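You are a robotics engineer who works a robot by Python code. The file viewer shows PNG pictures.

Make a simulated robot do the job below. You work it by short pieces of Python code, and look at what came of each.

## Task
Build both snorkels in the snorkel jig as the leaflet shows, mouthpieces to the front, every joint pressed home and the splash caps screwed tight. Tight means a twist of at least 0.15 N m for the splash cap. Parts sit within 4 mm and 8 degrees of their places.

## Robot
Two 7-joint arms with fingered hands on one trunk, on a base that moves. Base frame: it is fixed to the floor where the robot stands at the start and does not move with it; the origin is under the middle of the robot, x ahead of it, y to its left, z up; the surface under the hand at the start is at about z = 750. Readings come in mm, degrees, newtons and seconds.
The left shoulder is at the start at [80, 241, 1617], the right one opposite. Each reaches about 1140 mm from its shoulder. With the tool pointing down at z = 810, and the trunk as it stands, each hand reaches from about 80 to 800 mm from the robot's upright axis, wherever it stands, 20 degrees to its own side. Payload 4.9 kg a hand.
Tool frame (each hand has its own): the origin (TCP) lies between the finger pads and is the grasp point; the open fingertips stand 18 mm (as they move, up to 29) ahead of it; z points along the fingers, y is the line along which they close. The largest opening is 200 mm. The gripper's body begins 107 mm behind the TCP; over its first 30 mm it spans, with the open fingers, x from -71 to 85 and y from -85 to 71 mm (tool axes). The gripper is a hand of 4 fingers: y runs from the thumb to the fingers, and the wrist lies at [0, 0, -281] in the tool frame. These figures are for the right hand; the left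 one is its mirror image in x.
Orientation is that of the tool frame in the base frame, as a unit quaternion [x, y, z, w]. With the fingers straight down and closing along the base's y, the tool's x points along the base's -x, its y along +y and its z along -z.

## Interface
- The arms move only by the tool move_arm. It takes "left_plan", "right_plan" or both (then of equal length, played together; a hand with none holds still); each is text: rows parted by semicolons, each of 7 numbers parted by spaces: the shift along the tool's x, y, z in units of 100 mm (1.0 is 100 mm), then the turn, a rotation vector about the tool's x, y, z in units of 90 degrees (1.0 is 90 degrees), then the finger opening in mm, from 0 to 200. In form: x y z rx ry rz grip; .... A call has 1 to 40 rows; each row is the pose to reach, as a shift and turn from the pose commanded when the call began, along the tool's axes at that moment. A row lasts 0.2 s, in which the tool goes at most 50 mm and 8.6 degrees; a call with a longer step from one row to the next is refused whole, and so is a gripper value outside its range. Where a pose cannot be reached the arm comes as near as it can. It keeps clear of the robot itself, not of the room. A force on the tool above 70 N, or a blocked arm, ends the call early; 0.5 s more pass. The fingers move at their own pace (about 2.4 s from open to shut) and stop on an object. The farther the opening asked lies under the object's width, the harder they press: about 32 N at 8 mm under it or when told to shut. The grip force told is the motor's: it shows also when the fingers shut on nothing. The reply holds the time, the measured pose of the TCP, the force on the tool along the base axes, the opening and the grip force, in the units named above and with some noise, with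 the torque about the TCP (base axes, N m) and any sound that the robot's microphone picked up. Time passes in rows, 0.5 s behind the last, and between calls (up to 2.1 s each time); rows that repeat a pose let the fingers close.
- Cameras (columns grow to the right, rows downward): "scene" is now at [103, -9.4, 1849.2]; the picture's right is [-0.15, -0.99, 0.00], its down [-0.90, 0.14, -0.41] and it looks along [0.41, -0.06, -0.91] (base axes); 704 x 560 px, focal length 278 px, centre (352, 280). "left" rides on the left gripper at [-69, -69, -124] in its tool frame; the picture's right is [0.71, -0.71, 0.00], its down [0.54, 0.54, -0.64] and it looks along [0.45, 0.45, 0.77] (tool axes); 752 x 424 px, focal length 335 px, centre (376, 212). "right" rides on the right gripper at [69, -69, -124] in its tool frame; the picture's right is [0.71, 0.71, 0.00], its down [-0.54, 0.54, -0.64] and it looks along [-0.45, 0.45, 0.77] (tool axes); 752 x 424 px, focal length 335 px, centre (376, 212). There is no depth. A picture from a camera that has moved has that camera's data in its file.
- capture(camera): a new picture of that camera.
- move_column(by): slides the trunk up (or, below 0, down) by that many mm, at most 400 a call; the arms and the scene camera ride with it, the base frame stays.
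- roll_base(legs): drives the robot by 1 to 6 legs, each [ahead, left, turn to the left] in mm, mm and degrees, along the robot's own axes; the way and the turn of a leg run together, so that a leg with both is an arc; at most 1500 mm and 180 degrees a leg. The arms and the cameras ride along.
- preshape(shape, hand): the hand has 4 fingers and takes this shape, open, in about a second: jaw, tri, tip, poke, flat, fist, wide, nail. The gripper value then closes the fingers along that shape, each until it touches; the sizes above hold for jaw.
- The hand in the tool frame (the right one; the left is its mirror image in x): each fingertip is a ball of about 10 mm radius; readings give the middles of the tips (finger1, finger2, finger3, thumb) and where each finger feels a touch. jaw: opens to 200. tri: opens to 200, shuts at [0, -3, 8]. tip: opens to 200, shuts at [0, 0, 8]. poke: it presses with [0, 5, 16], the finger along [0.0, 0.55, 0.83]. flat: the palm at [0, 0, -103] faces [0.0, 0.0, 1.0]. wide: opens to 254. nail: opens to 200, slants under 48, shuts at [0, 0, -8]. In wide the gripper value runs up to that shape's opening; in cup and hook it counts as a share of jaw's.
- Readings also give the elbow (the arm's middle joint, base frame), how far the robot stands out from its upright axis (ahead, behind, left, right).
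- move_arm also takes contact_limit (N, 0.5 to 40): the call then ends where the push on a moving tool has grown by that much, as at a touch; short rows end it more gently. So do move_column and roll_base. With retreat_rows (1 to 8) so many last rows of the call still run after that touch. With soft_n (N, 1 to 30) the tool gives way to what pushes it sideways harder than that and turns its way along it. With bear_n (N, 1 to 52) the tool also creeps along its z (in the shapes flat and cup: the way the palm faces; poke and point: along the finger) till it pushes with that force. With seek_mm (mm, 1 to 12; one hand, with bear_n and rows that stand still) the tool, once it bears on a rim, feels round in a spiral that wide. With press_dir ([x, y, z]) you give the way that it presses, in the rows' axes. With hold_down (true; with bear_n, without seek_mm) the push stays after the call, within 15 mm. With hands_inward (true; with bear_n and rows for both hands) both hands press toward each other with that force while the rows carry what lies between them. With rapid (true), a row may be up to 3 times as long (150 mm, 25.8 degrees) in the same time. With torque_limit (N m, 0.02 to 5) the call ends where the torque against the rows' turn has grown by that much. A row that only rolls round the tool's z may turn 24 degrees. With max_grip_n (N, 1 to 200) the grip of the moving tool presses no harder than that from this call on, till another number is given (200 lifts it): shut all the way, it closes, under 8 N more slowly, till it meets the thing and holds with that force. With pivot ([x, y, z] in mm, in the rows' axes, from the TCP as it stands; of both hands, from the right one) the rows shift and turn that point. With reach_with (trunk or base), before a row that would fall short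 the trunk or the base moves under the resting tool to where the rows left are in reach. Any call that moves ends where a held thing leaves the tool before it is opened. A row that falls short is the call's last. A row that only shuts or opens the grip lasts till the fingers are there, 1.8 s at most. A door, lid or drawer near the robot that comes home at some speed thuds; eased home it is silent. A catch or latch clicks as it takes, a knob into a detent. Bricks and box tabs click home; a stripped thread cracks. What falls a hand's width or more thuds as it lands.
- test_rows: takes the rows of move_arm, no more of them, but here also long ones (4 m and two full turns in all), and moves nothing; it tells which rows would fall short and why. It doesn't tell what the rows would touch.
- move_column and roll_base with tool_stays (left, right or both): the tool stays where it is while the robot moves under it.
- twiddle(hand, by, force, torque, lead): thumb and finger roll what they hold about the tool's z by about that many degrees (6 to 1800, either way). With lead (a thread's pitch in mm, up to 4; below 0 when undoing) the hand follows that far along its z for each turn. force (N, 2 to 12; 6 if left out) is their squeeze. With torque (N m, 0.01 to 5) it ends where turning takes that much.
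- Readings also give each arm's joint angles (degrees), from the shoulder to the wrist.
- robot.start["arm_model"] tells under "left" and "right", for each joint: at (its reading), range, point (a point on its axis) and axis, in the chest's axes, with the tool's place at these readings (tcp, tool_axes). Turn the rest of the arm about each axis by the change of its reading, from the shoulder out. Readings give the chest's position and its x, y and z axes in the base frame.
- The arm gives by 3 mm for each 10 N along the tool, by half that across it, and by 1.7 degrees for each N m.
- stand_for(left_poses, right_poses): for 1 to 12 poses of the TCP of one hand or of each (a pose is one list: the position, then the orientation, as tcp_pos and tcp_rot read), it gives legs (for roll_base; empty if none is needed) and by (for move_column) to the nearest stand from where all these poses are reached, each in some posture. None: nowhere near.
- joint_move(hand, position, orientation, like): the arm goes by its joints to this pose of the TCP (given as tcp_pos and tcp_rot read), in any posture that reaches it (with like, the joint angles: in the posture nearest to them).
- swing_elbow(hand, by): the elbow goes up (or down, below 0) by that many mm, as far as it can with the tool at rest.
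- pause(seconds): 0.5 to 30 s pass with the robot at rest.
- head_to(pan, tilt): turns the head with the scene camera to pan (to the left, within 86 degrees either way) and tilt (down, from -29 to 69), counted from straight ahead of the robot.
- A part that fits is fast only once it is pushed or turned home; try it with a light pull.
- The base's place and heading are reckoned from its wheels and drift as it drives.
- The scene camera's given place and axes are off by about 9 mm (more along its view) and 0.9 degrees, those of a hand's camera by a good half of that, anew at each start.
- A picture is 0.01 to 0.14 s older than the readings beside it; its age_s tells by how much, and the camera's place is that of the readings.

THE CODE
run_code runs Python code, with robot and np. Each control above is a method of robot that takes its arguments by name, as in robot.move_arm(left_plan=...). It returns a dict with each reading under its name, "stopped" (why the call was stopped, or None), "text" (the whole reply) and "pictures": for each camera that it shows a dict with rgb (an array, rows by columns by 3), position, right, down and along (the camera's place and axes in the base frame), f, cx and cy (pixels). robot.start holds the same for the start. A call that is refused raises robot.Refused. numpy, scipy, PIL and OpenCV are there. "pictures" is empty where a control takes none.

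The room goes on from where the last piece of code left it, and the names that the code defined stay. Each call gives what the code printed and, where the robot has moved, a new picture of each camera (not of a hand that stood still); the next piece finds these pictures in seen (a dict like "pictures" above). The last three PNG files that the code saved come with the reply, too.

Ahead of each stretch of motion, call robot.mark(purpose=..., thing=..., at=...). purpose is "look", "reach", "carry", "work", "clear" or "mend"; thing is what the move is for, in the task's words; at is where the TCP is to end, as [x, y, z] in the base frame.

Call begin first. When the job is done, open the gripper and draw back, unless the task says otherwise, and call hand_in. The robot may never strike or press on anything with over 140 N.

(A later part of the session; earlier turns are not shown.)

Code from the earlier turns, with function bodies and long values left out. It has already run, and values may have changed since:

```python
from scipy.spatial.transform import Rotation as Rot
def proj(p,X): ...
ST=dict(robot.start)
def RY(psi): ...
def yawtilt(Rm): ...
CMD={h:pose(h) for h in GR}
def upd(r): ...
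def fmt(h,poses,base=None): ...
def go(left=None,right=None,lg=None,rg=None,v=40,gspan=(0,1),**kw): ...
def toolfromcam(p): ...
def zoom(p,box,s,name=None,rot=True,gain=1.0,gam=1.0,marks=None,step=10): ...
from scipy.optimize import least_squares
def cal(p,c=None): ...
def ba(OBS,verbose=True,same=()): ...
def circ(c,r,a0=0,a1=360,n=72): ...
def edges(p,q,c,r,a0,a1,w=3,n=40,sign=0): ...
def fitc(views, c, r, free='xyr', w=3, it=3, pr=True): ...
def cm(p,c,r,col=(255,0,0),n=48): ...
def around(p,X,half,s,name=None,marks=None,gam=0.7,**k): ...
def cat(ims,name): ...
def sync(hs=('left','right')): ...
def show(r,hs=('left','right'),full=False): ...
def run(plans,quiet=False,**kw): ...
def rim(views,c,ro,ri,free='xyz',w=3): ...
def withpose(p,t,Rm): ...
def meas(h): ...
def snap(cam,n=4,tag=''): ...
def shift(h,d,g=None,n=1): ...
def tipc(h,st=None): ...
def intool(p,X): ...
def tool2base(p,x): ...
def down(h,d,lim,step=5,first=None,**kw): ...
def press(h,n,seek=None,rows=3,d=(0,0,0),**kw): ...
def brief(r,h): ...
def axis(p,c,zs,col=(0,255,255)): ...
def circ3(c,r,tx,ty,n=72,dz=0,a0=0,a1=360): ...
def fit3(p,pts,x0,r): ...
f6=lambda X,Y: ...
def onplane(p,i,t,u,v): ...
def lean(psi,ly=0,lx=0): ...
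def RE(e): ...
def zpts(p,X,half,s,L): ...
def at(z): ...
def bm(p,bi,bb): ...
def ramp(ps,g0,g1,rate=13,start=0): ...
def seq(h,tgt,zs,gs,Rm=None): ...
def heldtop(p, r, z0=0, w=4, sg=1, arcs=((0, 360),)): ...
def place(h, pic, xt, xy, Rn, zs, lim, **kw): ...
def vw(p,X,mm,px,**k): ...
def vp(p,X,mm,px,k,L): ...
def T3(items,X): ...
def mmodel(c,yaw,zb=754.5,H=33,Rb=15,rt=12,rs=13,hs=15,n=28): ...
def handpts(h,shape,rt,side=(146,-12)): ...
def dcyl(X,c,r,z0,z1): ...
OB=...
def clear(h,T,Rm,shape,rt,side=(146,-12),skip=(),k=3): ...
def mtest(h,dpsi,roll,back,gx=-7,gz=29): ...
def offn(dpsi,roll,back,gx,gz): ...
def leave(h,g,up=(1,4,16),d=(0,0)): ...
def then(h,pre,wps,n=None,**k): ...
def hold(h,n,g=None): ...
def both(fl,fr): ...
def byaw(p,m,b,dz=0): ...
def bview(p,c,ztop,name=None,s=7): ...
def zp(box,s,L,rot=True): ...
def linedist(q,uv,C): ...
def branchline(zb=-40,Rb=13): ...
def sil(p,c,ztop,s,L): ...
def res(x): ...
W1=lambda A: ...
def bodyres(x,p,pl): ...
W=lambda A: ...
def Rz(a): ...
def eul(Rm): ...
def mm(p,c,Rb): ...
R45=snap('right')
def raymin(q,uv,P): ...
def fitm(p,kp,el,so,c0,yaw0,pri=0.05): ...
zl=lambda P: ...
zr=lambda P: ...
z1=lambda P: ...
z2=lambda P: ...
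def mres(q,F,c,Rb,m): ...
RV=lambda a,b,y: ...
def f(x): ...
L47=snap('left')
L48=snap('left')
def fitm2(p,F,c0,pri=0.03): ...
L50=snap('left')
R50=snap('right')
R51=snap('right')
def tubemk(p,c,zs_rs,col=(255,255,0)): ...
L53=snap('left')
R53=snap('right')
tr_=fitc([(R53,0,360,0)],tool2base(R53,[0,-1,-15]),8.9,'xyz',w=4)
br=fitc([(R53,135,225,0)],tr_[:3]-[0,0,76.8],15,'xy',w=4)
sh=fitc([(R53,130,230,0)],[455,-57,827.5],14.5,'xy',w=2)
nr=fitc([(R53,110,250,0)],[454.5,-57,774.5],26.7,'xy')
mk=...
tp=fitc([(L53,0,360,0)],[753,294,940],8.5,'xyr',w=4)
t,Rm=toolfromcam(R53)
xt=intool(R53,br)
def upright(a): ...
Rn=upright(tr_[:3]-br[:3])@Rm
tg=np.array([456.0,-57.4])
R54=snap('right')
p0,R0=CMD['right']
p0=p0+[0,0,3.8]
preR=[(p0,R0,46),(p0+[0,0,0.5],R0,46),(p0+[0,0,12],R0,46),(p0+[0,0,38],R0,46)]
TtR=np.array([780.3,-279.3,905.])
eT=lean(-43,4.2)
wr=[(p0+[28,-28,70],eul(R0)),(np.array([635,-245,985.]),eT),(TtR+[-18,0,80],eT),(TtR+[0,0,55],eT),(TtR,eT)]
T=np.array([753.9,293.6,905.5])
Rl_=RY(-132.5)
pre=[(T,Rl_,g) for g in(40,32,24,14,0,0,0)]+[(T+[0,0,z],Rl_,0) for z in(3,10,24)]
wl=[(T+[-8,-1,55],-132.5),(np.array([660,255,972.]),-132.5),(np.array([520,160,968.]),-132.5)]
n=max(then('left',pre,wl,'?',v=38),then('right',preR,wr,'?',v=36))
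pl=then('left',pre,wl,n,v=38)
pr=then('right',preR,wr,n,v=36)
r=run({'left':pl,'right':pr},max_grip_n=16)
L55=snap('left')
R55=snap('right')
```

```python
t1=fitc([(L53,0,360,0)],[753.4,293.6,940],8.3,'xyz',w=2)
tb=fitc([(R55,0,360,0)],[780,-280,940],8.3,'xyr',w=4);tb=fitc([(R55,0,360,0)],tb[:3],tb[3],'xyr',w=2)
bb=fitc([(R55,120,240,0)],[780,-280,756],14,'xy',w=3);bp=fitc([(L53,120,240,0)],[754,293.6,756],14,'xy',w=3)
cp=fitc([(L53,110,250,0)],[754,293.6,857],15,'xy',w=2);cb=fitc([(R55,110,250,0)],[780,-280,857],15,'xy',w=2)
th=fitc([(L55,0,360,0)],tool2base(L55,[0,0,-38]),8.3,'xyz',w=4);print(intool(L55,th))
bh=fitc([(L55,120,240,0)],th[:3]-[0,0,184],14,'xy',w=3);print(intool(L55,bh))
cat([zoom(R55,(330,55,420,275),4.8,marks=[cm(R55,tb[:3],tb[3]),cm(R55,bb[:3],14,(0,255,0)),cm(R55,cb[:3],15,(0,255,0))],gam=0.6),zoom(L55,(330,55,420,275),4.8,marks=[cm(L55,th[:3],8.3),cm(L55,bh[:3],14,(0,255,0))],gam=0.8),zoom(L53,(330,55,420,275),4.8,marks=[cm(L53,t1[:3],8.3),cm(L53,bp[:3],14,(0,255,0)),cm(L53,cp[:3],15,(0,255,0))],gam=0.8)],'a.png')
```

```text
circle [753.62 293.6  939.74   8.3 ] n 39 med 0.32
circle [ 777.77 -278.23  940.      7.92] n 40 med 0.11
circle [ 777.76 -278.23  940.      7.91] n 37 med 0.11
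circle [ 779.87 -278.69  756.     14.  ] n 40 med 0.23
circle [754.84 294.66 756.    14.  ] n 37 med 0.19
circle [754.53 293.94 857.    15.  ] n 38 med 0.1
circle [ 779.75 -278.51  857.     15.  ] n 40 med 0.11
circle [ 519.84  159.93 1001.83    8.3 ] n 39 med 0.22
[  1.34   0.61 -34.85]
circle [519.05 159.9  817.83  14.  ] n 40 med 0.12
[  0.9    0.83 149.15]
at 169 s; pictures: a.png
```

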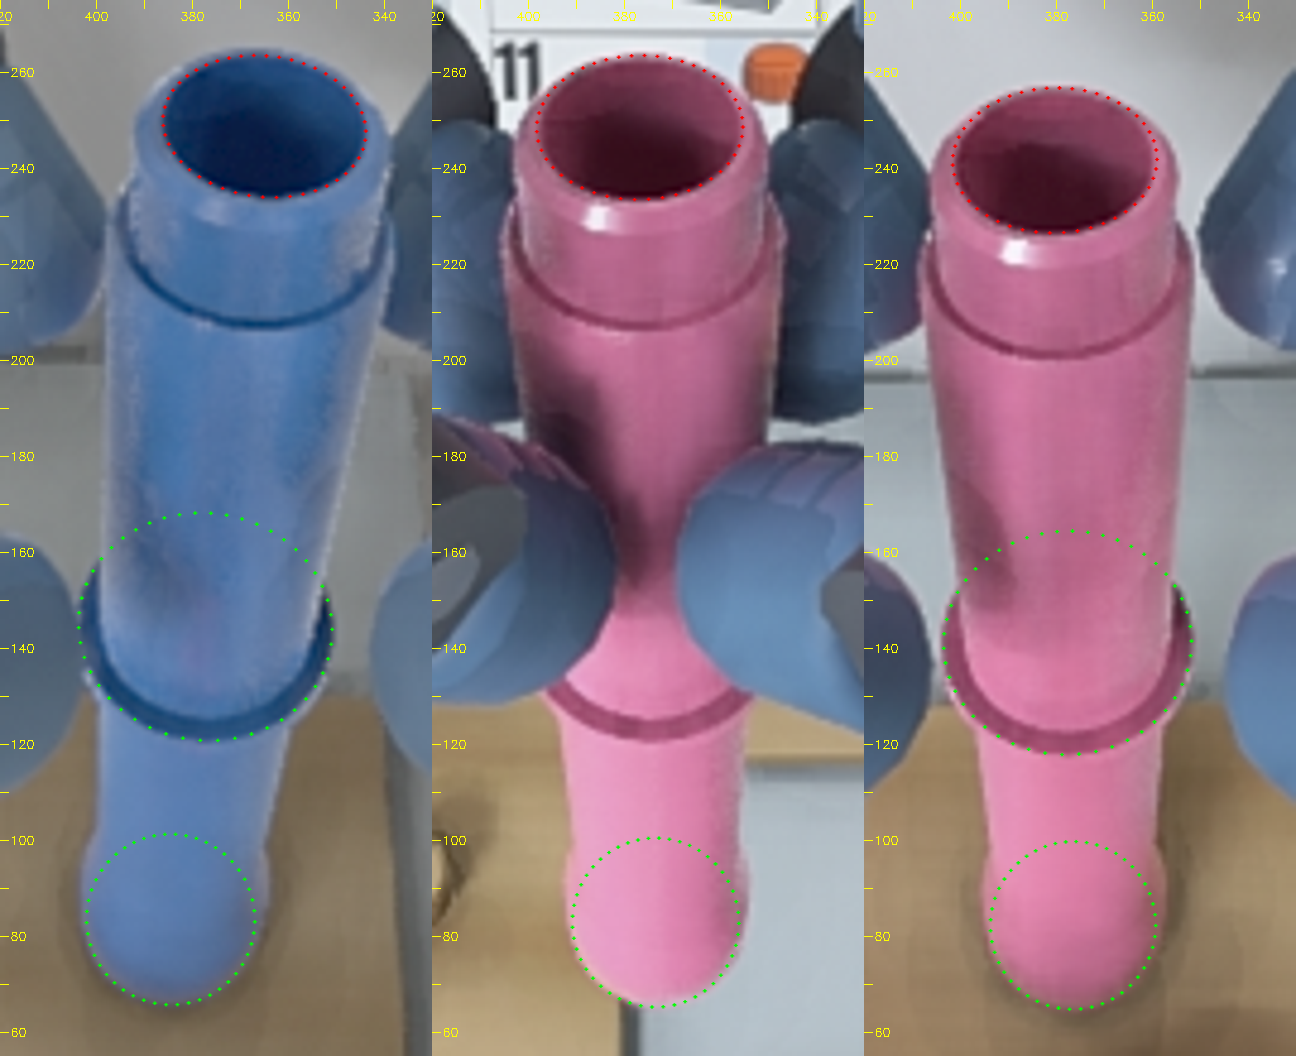

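```python
CMD['right']=toolfromcam(R55);T=np.array([779.5,-278.0,904.5]);Rr_=RE(eT)
robot.mark(purpose='reach',thing='tube',at=T.tolist())
r=run({'right':[(T,Rr_,g) for g in(38,28,16,0,0)]},max_grip_n=16)
print(r.get('right_touch'))
def column(by,**kw):
    c0=np.array(ST['chest position']);r=upd(robot.move_column(by=by,**kw))
    for h in CMD: CMD[h]=(CMD[h][0]+[0,0,by],CMD[h][1])
    show(r);print({h:(meas(h)[0]-CMD[h][0]).round(1) for h in CMD});return r
if r.get('right_touch') and sum(t is not None for t in r['right_touch'])>=3:
    robot.mark(purpose='carry',thing='tube',at=(T+[0,0,100]).tolist())
    r=column(100)
L56=snap('left');R56=snap('right')
```

```text
right err [ 0.5 -0.9 -0.7]
t 171.3 stopped: None chest [6.4, -0.5, 1617.4]
right pos [ 780.  -278.9  903.8] rpy [-2.97, -2.81, -42.86] F [-0.9, 0.8, 0.3] T [0.03, 0.02, -0.04] w 30.2 g 16.0
   tips [[20.4, 0.2, 6.2], [0.3, 19.2, 5.6], [-18.2, -0.1, 5.1], [0.4, -19.3, 6.1]] elbow [369.1, -263.1, 1274.8] q [5.1, 35.0, -7.8, 48.9, 0.4, -83.6, -45.9]
  * left_mean force [0.12, -0.04, -0.51]
  * left_touch [[-12.2, 1.4, 6.5], [1.1, 12.8, 7.0], [12.9, 1.2, 6.8], [0.4, -10.9, 7.3]]
  * right_mean force [0.24, 0.2, -0.27]
  * right_touch [[13.4, -1.5, 6.5], [1.0, 12.2, 5.5], [-11.9, -0.5, 4.8], [0.3, -12.7, 5.3]]
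[[13.4, -1.5, 6.5], [1.0, 12.2, 5.5], [-11.9, -0.5, 4.8], [0.3, -12.7, 5.3]]
t 173.1 stopped: None chest [7.5, -0.3, 1717.1]
left pos [ 518.7  158.4 1065.1] rpy [-0.21, 0.02, -132.39] F [0.0, 0.3, -1.0] T [0.02, 0.01, 0.02] w 21.6 g 15.6
   tips [[-19.0, -0.6, 6.5], [-0.2, 19.7, 6.9], [20.1, 0.3, 6.6], [0.0, -17.5, 8.4]] elbow [114.0, 234.9, 1270.5] q [-18.7, -0.9, 7.8, 107.7, -0.1, -106.8, -31.6]
right pos [ 778.9 -278.9 1004.8] rpy [-3.01, -2.65, -42.79] F [-0.6, 0.7, -0.2] T [0.03, 0.0, 0.01] w 30.3 g 16.1
   tips [[20.4, 0.2, 6.2], [0.3, 19.2, 5.6], [-18.2, -0.1, 5.1], [0.4, -19.3, 6.1]] elbow [368.1, -258.8, 1375.6] q [4.9, 34.9, -7.4, 49.1, 0.1, -83.7, -45.9]
  * left_touch [[-12.3, 1.2, 7.8], [1.6, 13.6, 6.9], [12.7, 0.4, 6.9], [0.4, -11.7, 7.2]]
  * right_touch [[13.0, -1.0, 6.2], [1.2, 12.6, 4.7], [-12.0, 0.5, 5.0], [0.3, -12.9, 4.4]]
{'left': array([-1.3, -1.6, -2.9]), 'right': array([-0.6, -0.9,  0.3])}
at 173 s; pictures: scene, right, left
```

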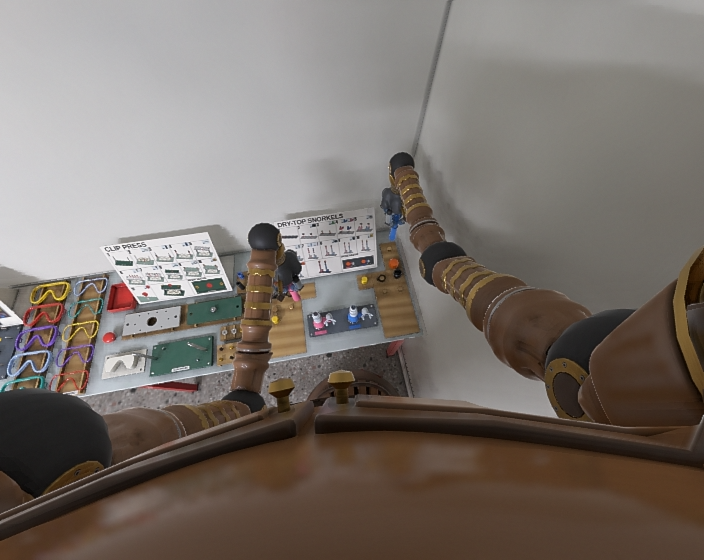

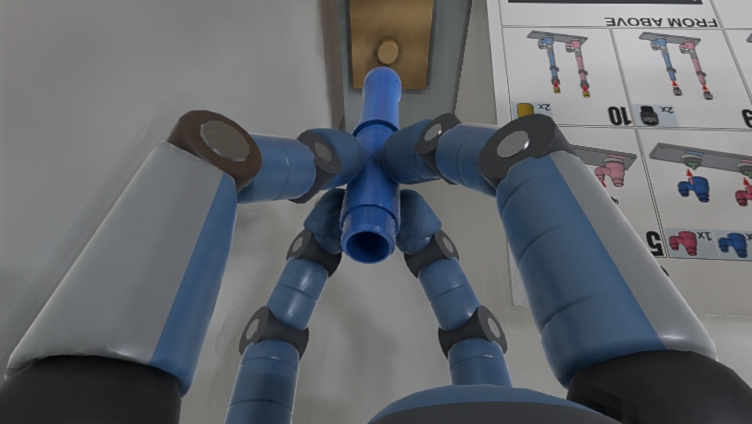

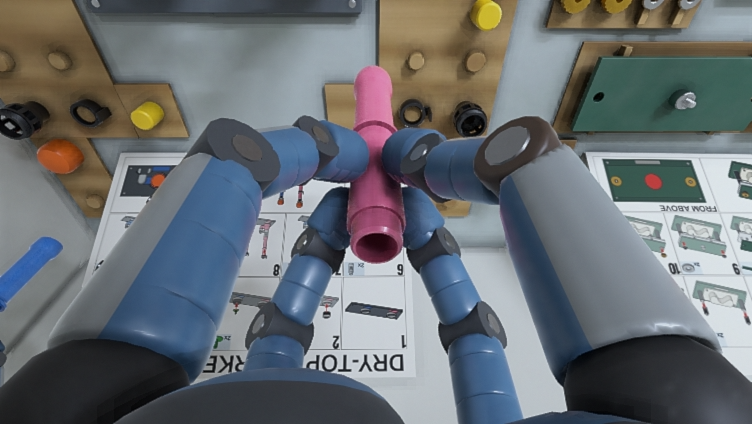

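```python
xtL=intool(L55,bh)
hovL=np.array([447.8,92.4,913.5])-RY(-132.5)@xtL
WR=np.array([468,-135,1066.])
robot.mark(purpose='carry',thing='tube',at=hovL.tolist())
r=go(left=[(hovL+[8,8,4],-132.5),(hovL,-132.5)],right=[(np.array([700,-262,1025.]),eT),(np.array([560,-190,1060.]),eT),(WR,eT)],v=38)
L57=snap('left');R57=snap('right')
```

```text
left err [-1.  -0.5 -0.8]
right err [-1.   0.2  0.4]
t 175.8 stopped: None chest [2.6, 0.5, 1717.0]
left pos [ 445.6   91.8 1061.9] rpy [-0.24, 0.03, -132.42] F [0.1, -0.2, -0.3] T [0.0, 0.05, 0.02] w 21.7 g 16.2
   tips [[-19.0, -0.6, 6.5], [0.7, 19.8, 6.9], [20.1, 0.3, 6.6], [0.0, -17.5, 8.4]] elbow [67.7, 244.7, 1269.9] q [-23.6, -7.2, 1.0, 113.4, -0.1, -106.3, -19.8]
right pos [ 467.  -134.8 1066.4] rpy [-3.0, -2.9, -42.82] F [0.5, -0.3, -1.0] T [-0.03, -0.03, -0.02] w 30.3 g 16.5
   tips [[20.4, 0.2, 6.2], [0.3, 19.2, 5.6], [-18.2, -0.1, 5.1], [0.4, -19.3, 6.1]] elbow [71.7, -230.8, 1267.1] q [-2.3, -6.0, -14.6, 112.3, -5.8, -107.5, -32.0]
  * left_touch [[-11.9, 1.3, 6.5], [1.7, 12.8, 7.0], [13.3, 0.2, 7.0], [0.8, -12.2, 7.3]]
  * right_touch [[12.7, -1.1, 6.3], [1.1, 11.3, 4.7], [-11.9, 0.7, 5.1], [-0.7, -12.8, 5.4]]
at 176 s; pictures: scene, right, left
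```

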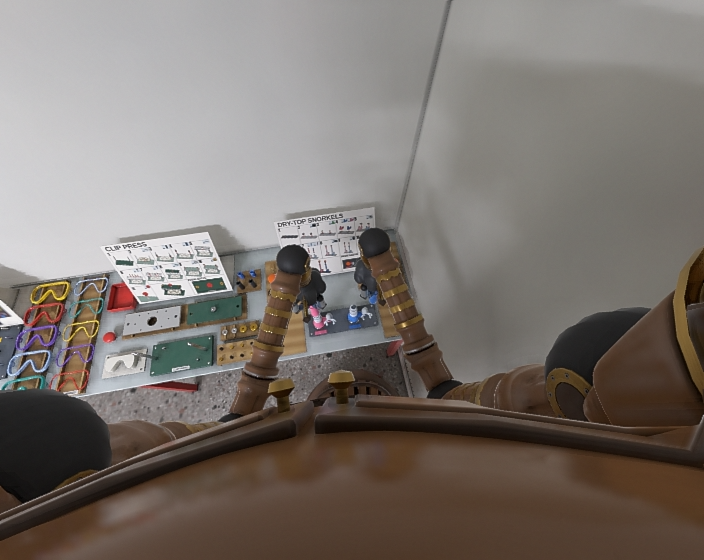

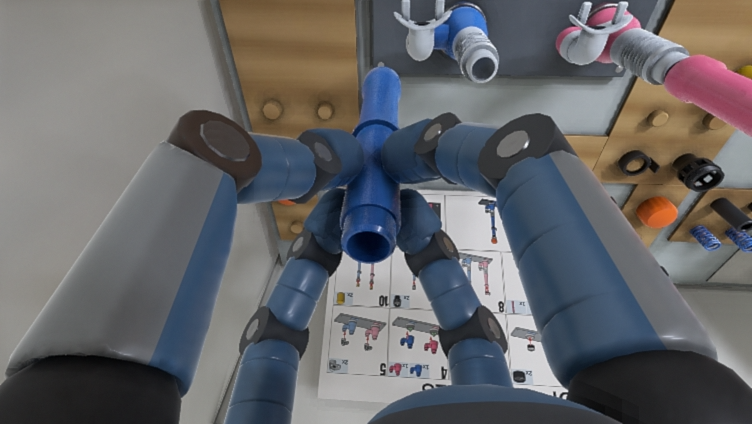

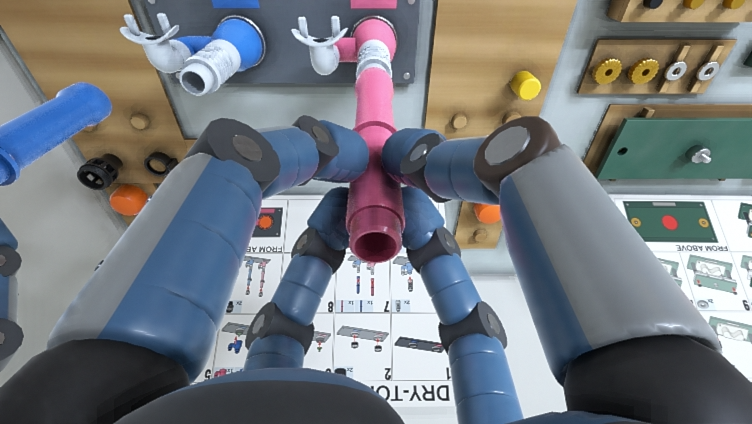

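```python
th=fitc([(L57,0,360,0)],tool2base(L57,[1,0.6,-34]),8.2,'xyz',w=3);print(intool(L57,th))
b0=tool2base(L57,xtL);print(b0)
bh=fitc([(L57,120,240,0)],b0,14,'xy',w=2)
sh=fitc([(L57,125,235,0)],[447.8,92.4,890.4],15,'xy',w=2)
f0=np.array([447.8,92.4])
def mks(p): return [cm(p,bh[:3],14,(0,255,0)),cm(p,bh[:3]+[0,0,16],14,(0,255,0),24),cm(p,[*f0,890.4],15,(255,0,0)),cm(p,[*f0,904.4],10.5,(255,0,0),24),cm(p,[*f0,827.6],15,(255,0,0))]
cat([zoom(L57,(345,15,405,105),10,marks=mks(L57),gam=1.2),zoom(R57,(600,20,720,110),8,marks=mks(R57),gam=0.8)],'a.png')
cat([zoom(L57,(345,15,405,105),10,gam=1.2),zoom(R57,(600,20,720,110),8,gam=0.8)],'b.png')
```

```text
circle [ 447.64   91.84 1095.43    8.2 ] n 34 med 0.18
[  1.45   1.29 -33.56]
[446.4393249   92.34704448 912.72434189]
circle [444.73  91.28 912.72  14.  ] n 31 med 0.2
circle [448.89  93.06 890.4   15.  ] n 37 med 0.09
at 176 s; pictures: a.png, b.png
```

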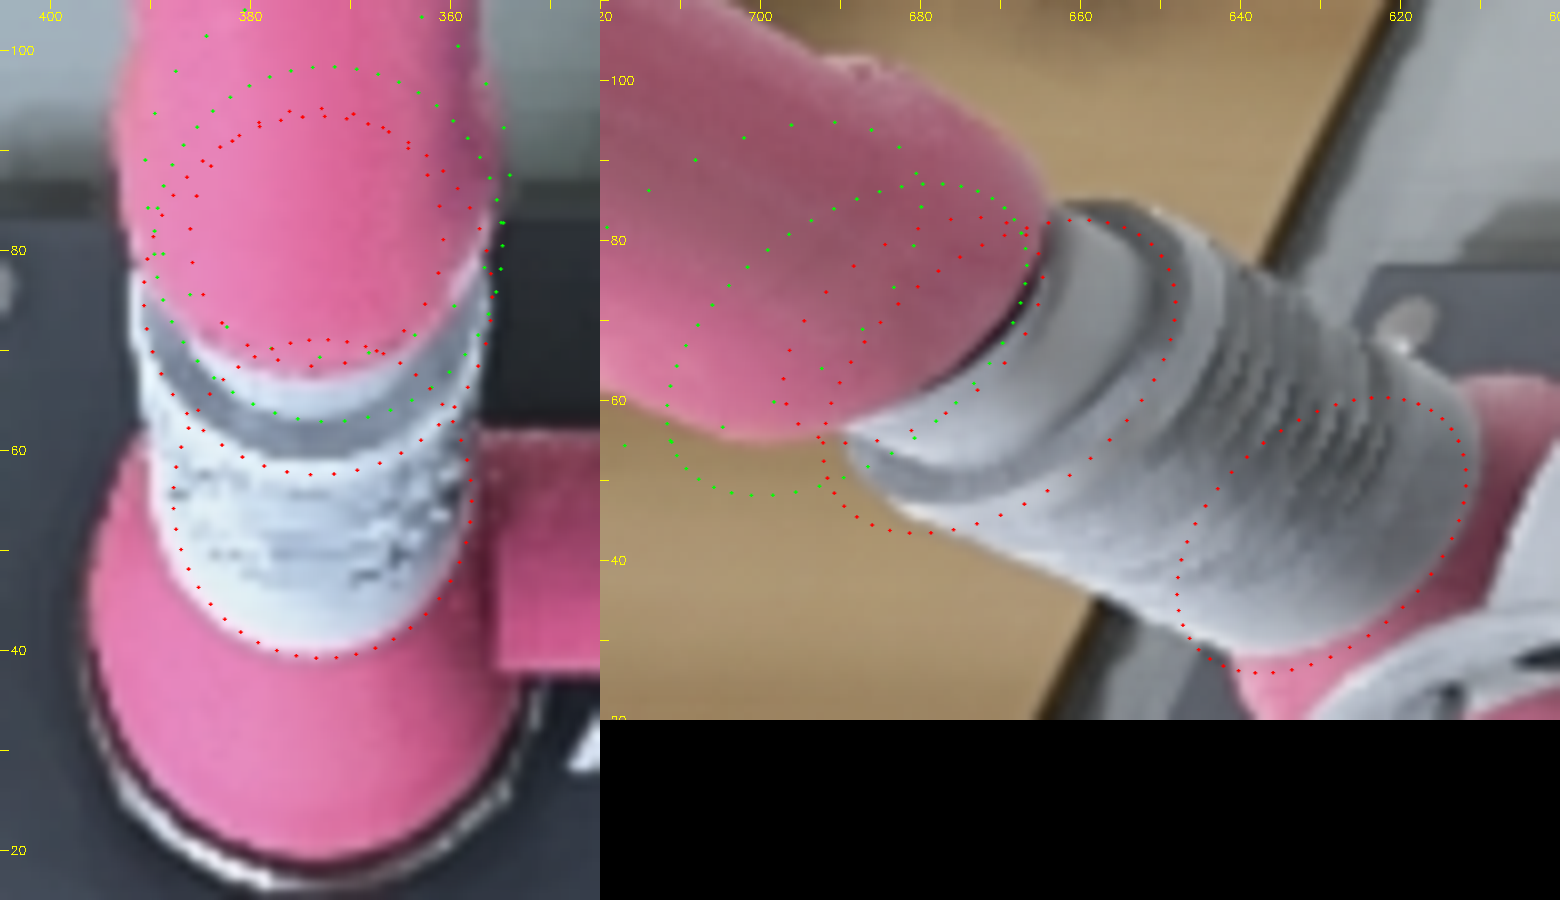

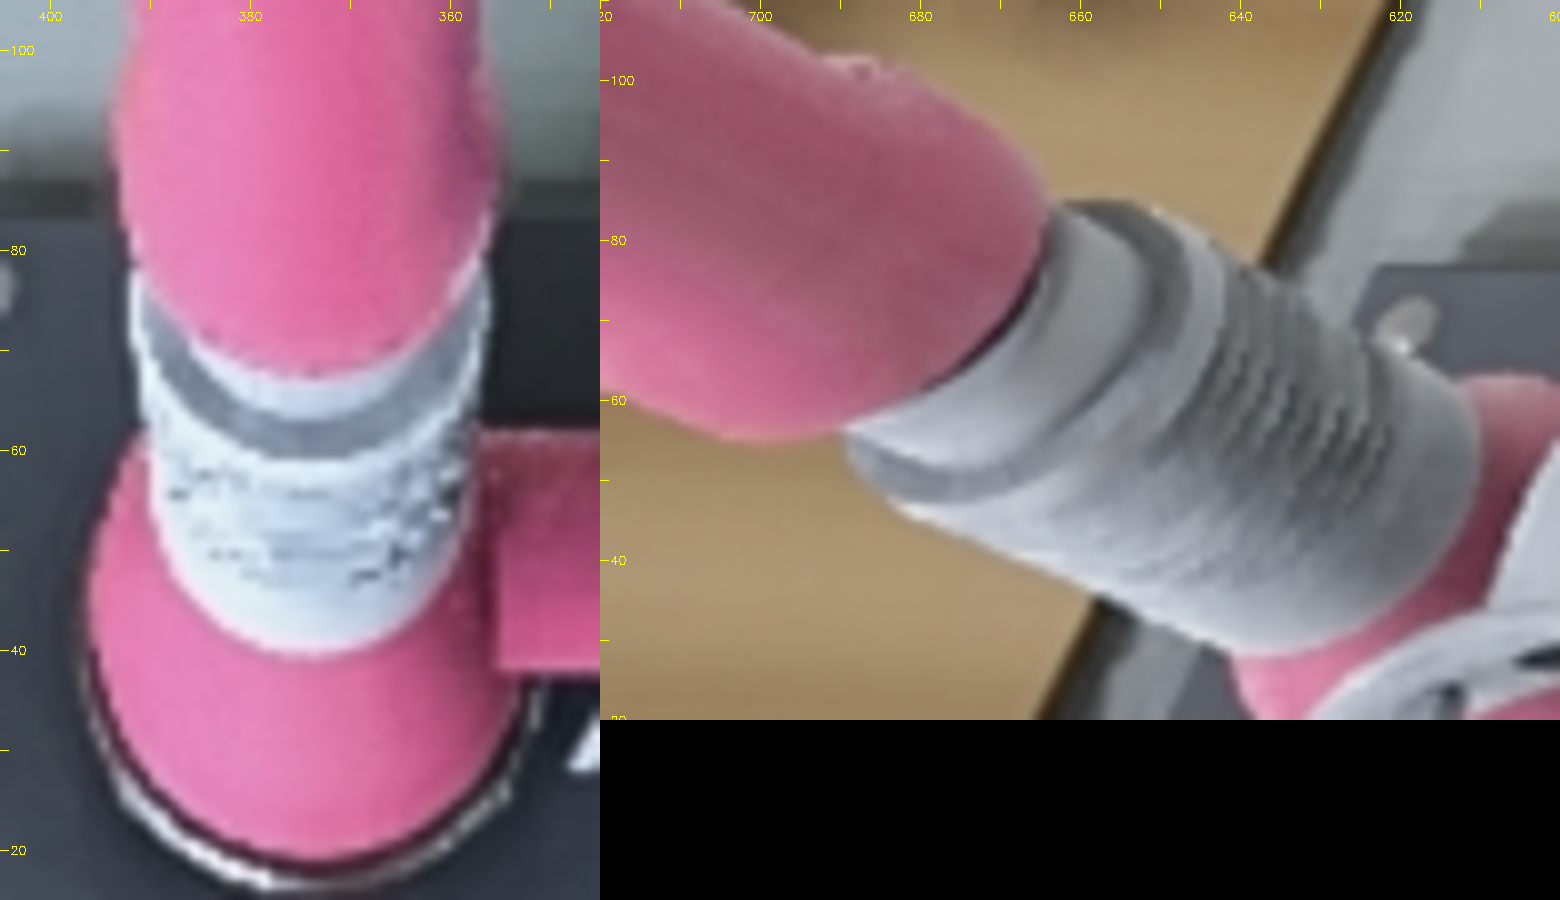

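```python
def cres(q,uvs,c,r):
    P=proj(q,circ(c,r,n=1440));cc=proj(q,np.array(c,float));o=[]
    for uv in uvs:
        d=np.linalg.norm(P-uv,axis=1);k=d.argmin();T=P[(k+1)%1440]-P[k-1];N=np.array([T[1],-T[0]]);N/=np.linalg.norm(N)
        o.append((uv-P[k])@N)
    return o
zA=lambda P:np.array([405,105])-np.array(P)/10;zB=lambda P:np.array([720,110])-(np.array(P)-[600,0])/8
tA=zA([(140,280),(170,322),(215,357),(270,376),(310,379),(360,372),(420,338),(465,280)]);sA=zA([(140,345),(165,395),(215,437),(270,457),(310,460),(370,450),(430,412),(470,360),(482,300)]);iA=zA([(190,345),(230,395),(310,420),(380,403),(425,350)])
tB=zB([(1050,215),(1038,262),(1010,305),(970,350),(915,390),(850,425),(790,440)]);sB=zB([(1110,202),(1165,225),(1192,270),(1185,325),(1150,385),(1090,445),(1020,487),(950,502),(885,493),(850,455)]);iB=zB([(1100,215),(1140,262),(1132,330),(1080,405),(1000,455),(930,465),(880,448)])
qa,qb=cal(L57),cal(R57)
def f(x):
    ca,cb=np.r_[x[:2],890.4],np.r_[x[2:4],890.4];d=x[4:7];rs,ri,rt=x[7:10]
    return np.r_[cres(qa,sA,ca,rs),cres(qa,iA,ca,ri),cres(qb,sB,cb,rs),cres(qb,iB,cb,ri),cres(qa,tA,ca+d,rt),cres(qb,tB,cb+d,rt)]
s=least_squares(f,[448.8,93,450,93,0,0,22,14.6,11,14.2],diff_step=1e-4);print(s.x.round(2),np.sqrt(np.mean(s.fun**2)))
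print((0.3*np.sqrt(np.diag(np.linalg.inv(s.jac.T@s.jac)))).round(2))
XS=s.x
```

```text
[448.84  93.33 450.53  92.85  -0.31   0.12  22.74  15.11  11.81  14.9 ] 0.495267544956435
[0.11 0.1  0.08 0.11 0.19 0.18 0.44 0.07 0.08 0.21]
at 176 s; pictures: none, as the robot has not moved
```

```python
t,Rm=toolfromcam(L57);bt=np.r_[XS[:2]+XS[4:6],890.4+XS[6]];xt=intool(L57,bt)
robot.mark(purpose='work',thing='tube',at=(t-[0,0,23]).tolist())
r=place('left',L57,xt,XS[:2],Rm,[909,906,903,899,895,891,888,885.5],14)
L58=snap('left');R58=snap('right');print(tool2base(L58,xt))
cat([zoom(L58,(345,15,405,105),10,gam=1.2),zoom(R58,(600,20,720,110),8,gam=0.8)],'b.png')
```

```text
left err [-0.7 -1.   2.9]
t 177.6 stopped: None chest [3.7, 0.3, 1717.9]
left pos [ 445.2   90.6 1037.2] rpy [-0.25, 0.09, -132.31] F [1.0, 1.7, 8.7] T [0.0, 0.02, 0.0] w 22.5 g 16.1
   tips [[-19.0, -0.6, 6.5], [0.5, 20.8, 7.8], [20.1, 0.3, 6.6], [-0.5, -17.9, 6.5]] elbow [63.3, 247.0, 1271.8] q [-23.5, -7.6, 0.9, 110.3, -0.1, -102.8, -19.7]
  * left_touch [[-12.3, 0.7, 6.4], [1.1, 13.5, 7.3], [13.5, 1.3, 7.9], [1.3, -12.3, 6.5]]
  * right_touch [[13.7, -1.0, 5.9], [1.2, 12.0, 5.1], [-12.0, -1.1, 5.7], [0.5, -13.8, 5.8]]
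  * heard snap
['heard: snap']
[448.17914886  92.45510375 888.42382474]
at 178 s; pictures: scene, left, b.png
```

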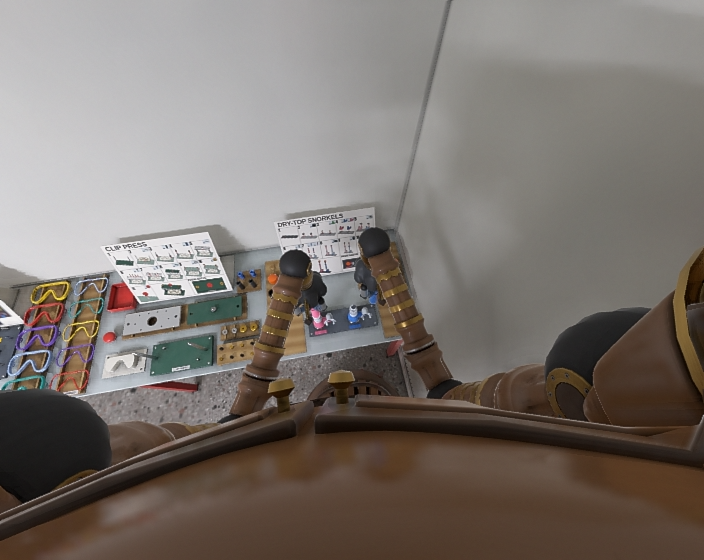

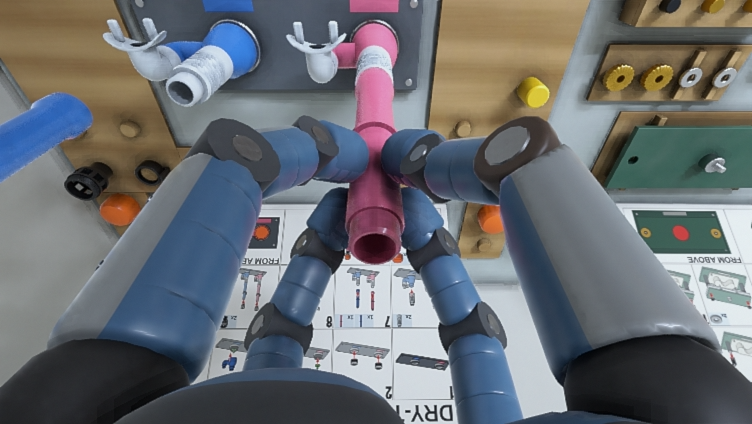

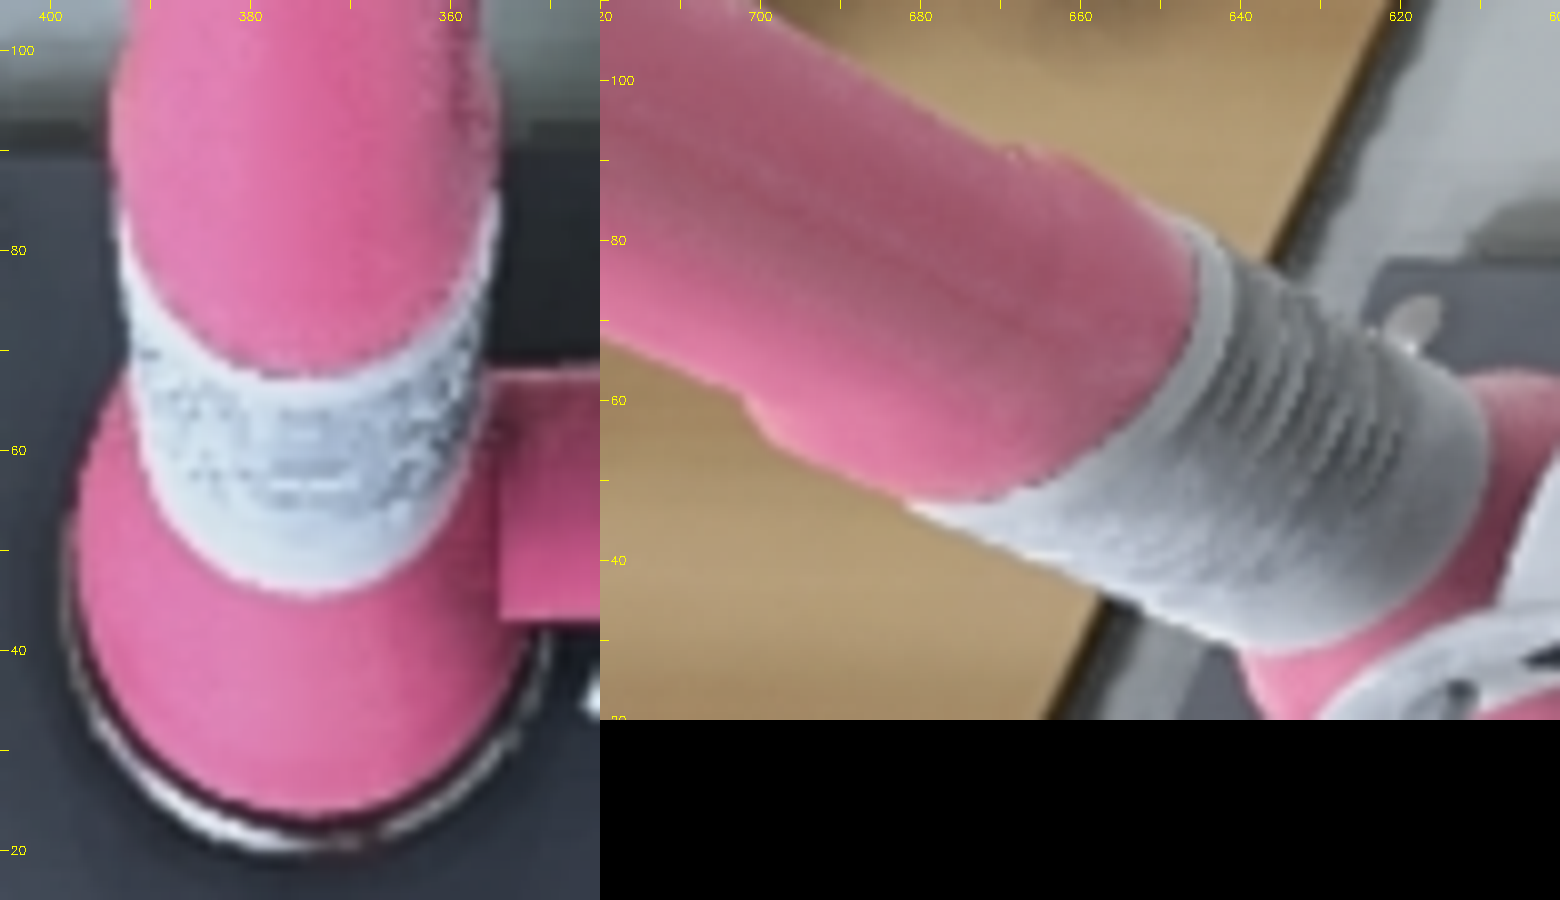

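```python
cat([around(L48,[606.6,219,768],32,9,gam=0.5),around(R50,[624,-211,768],32,9,gam=0.5),around(R45,[624,-211,768],32,9,gam=0.5)],'a.png')
cat([around(L50,[606.6,219,768],36,8,gam=0.5),around(L47,[606.6,219,768],36,8,gam=0.5),around(R51,[624,-211,768],36,8,gam=0.5)],'b.png')
def tr(h,poses):
    t=robot.test_rows(**{h+'_plan':fmt(h,[(np.array(p,float),RE(e),40) for p,e in poses])})['text'];print(h,[list(np.round(p)) for p,e in poses],t.split('\n')[0][:400])
for lx in(0,-5,-10):
    print(lx)
    tr('left',[([606.6,215.7,776],lean(-132.5,0,lx))]);tr('right',[([624,-214,776],lean(-42.5,0,lx))])
    tr('right',[([632,-286,800],lean(-42.5,4,lx))]);tr('right',[([625,-132,785],lean(-42.5,0,lx))]);tr('right',[([692,-281,785],lean(-42.5,4,lx))])
print(robot.start['arm_model']['right'])
```

```text
0
left [[np.float64(607.0), np.float64(216.0), np.float64(776.0)]] every row is in reach
right [[np.int64(624), np.int64(-214), np.int64(776)]] every row is in reach
right [[np.int64(632), np.int64(-286), np.int64(800)]] every row is in reach
right [[np.int64(625), np.int64(-132), np.int64(785)]] every row is in reach
right [[np.int64(692), np.int64(-281), np.int64(785)]] right hand would fall short: row 1 (row 1: the arm is stretched; short by 30.0 mm and 0.0 degrees; the last pose is in reach with the trunk moved by -150.0 mm; with reach_with the robot looks for a place from which the rows are in reach)
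-5
left [[np.float64(607.0), np.float64(216.0), np.float64(776.0)]] every row is in reach
right [[np.int64(624), np.int64(-214), np.int64(776)]] every row is in reach
right [[np.int64(632), np.int64(-286), np.int64(800)]] every row is in reach
right [[np.int64(625), np.int64(-132), np.int64(785)]] every row is in reach
right [[np.int64(692), np.int64(-281), np.int64(785)]] right hand would fall short: row 1 (row 1: the arm is stretched; short by 14.0 mm and 0.0 degrees; the last pose is in reach with the trunk moved by -150.0 mm; with reach_with the robot looks for a place from which the rows are in reach)
-10
left [[np.float64(607.0), np.float64(216.0), np.float64(776.0)]] every row is in reach
right [[np.int64(624), np.int64(-214), np.int64(776)]] every row is in reach
right [[np.int64(632), np.int64(-286), np.int64(800)]] every row is in reach
right [[np.int64(625), np.int64(-132), np.int64(785)]] every row is in reach
right [[np.int64(692), np.int64(-281), np.int64(785)]] every row is in reach
{'at': [8.32, 23.96, -12.77, 84.6, 5.4, -107.78, -84.96], 'range': [[-107.0, 107.0], [-66.0, 124.0], [-147.0, 147.0], [2.0, 147.0], [-164.0, 164.0], [-115.0, 115.0], [-172.0, 172.0]], 'point': [[72.3, -241.4, 110.7], [72.8, -241.4, 0.4], [127.2, -249.2, -121.9], [292.1, -263.8, -390.9], [430.2, -255.5, -388.7], [695.8, -232.0, -301.0], [696.4, -232.0, -371.0]], 'axis': [[0.0045, 0.0003, -1.0], [-0.1446, -0.9895, -0.0009], [0.4059, -0.0585, -0.912], [0.0584, -0.9942, 0.0898], [0.9462, 0.0838, 0.3126], [0.0881, -0.9961, 0.0004], [0.0077, 0.0003, -1.0]], 'slides': [False, False, False, False, False, False, False], 'tcp': [698.0, -231.9, -581.7], 'tool_axes': [[-1.0, -0.0002, -0.0077], [-0.0002, 1.0, 0.0003], [0.0077, 0.0003, -1.0]]}
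at 178 s; pictures: scene, a.png, b.png
```

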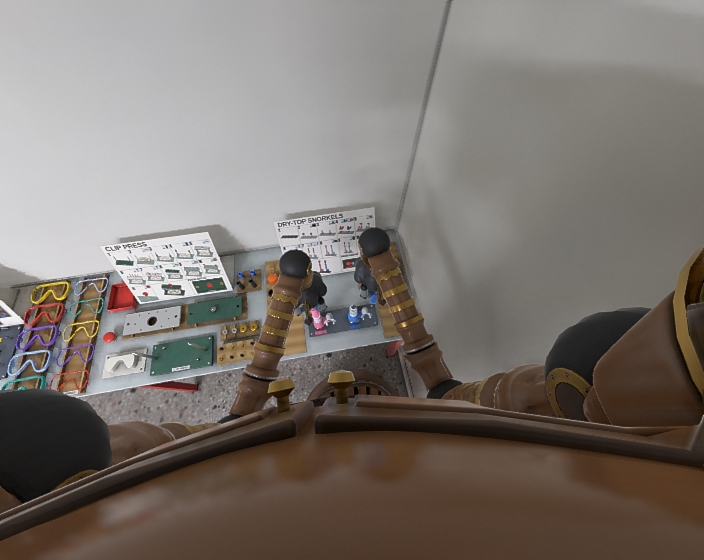

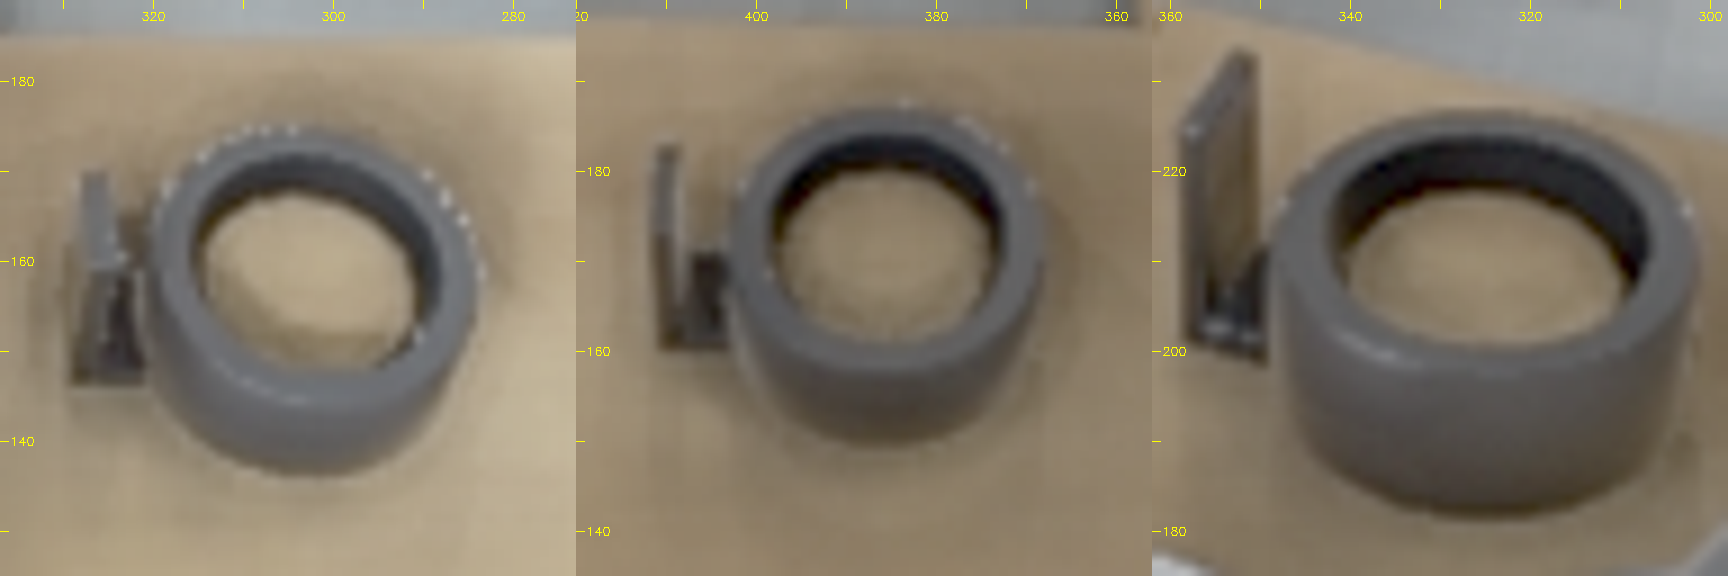

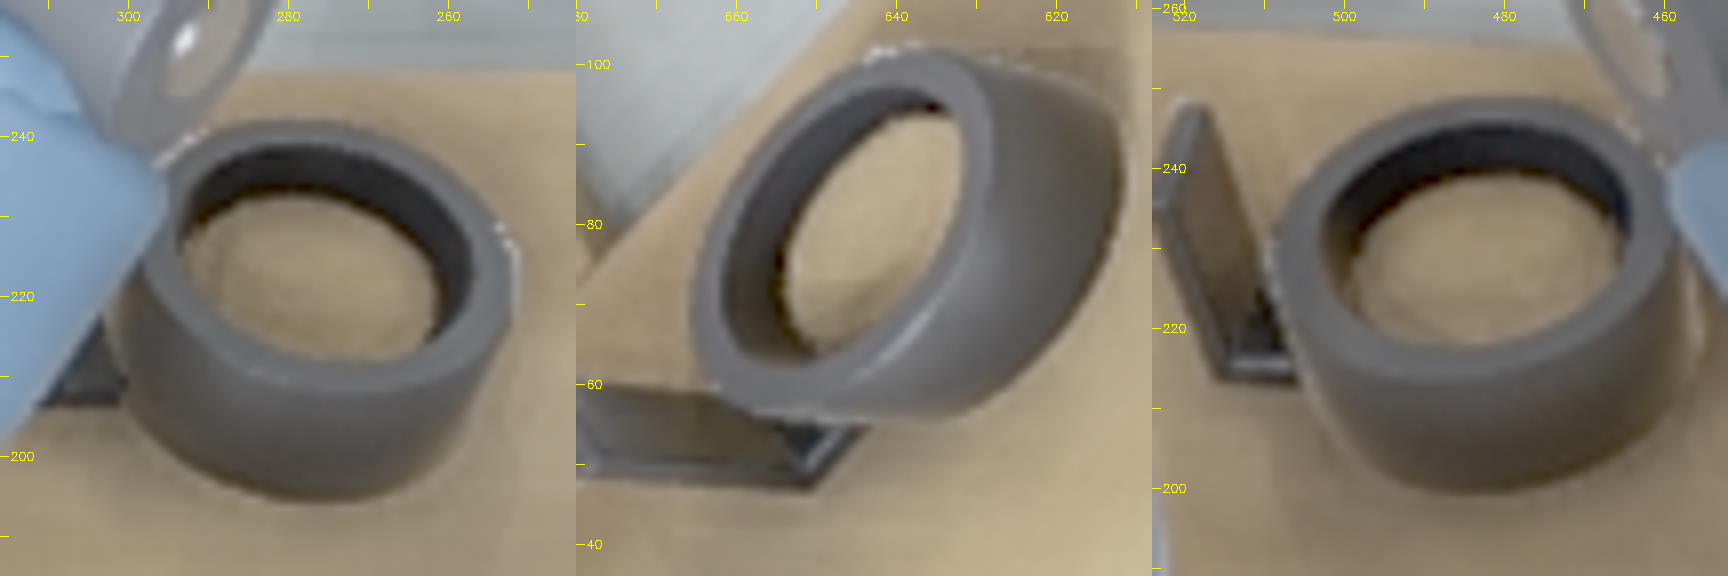

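```python
ki=fitc([(L48,0,360,0),(L50,0,360,0),(L47,0,360,0)],[606.6,215.7,772],12.8,'xyzr',w=2)
ko=fitc([(L48,-80,80,0),(L50,-80,40,0)],ki[:3],16.5,'r',w=2)
kr=fitc([(R50,0,360,0),(R45,0,360,0),(R51,0,360,0)],[624,-214.5,772],12.8,'xyzr',w=2)
for p in(L48,L50,L47): fitc([(p,0,360,0)],ki[:3],ki[3],'xy',w=2)
for p in(R50,R45,R51): fitc([(p,0,360,0)],kr[:3],kr[3],'xy',w=2)
def hook(c,yaw,y0=21.5,y1=24.3,w=6,h=26,zb=756):
    P=[]
    for a,b in[((-w,y1,0),(-w,y1,h)),((-w,y1,h),(w,y1,h)),((-w,y0,h),(w,y0,h)),((-w,y0,4),(-w,y0,h)),((-w,16,0),(-w,y1,0)),((w,y0,4),(w,y0,h))]:
        P+=list(np.linspace(a,b,7))
    return np.array(P)@Rz(yaw).T+[c[0],c[1],zb]
def km(p,c,yaw): return [cm(p,c[:3],c[3]),cm(p,c[:3],16.5),cm(p,[c[0],c[1],756],16.5,(255,255,0),24),(proj(cal(p),hook(c,yaw)),(0,255,0),1.2)]
cat([around(L48,[606.6,219,768],32,9,gam=0.5,marks=km(L48,ki,2.5)),around(R50,[624,-211,768],32,9,gam=0.5,marks=km(R50,kr,2.5)),around(R45,[624,-211,768],32,9,gam=0.5,marks=km(R45,kr,2.5))],'a.png')
```

```text
circle [607.66 216.15 771.67  12.71] n 94 med 0.22
circle [607.66 216.15 771.67  16.16] n 78 med 0.21
circle [ 624.12 -214.79  770.28   12.31] n 64 med 0.38
circle [607.59 215.89 771.67  12.71] n 36 med 0.19
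circle [607.71 216.22 771.67  12.71] n 37 med 0.11
circle [609.95 215.45 771.67  12.71] n 38 med 0.27
circle [ 624.25 -214.74  770.28   12.31] n 33 med 0.34
circle [ 623.45 -213.23  770.28   12.31] n 26 med 0.36
circle [ 624.31 -215.57  770.28   12.31] n 19 med 0.52
at 178 s; pictures: a.png
```

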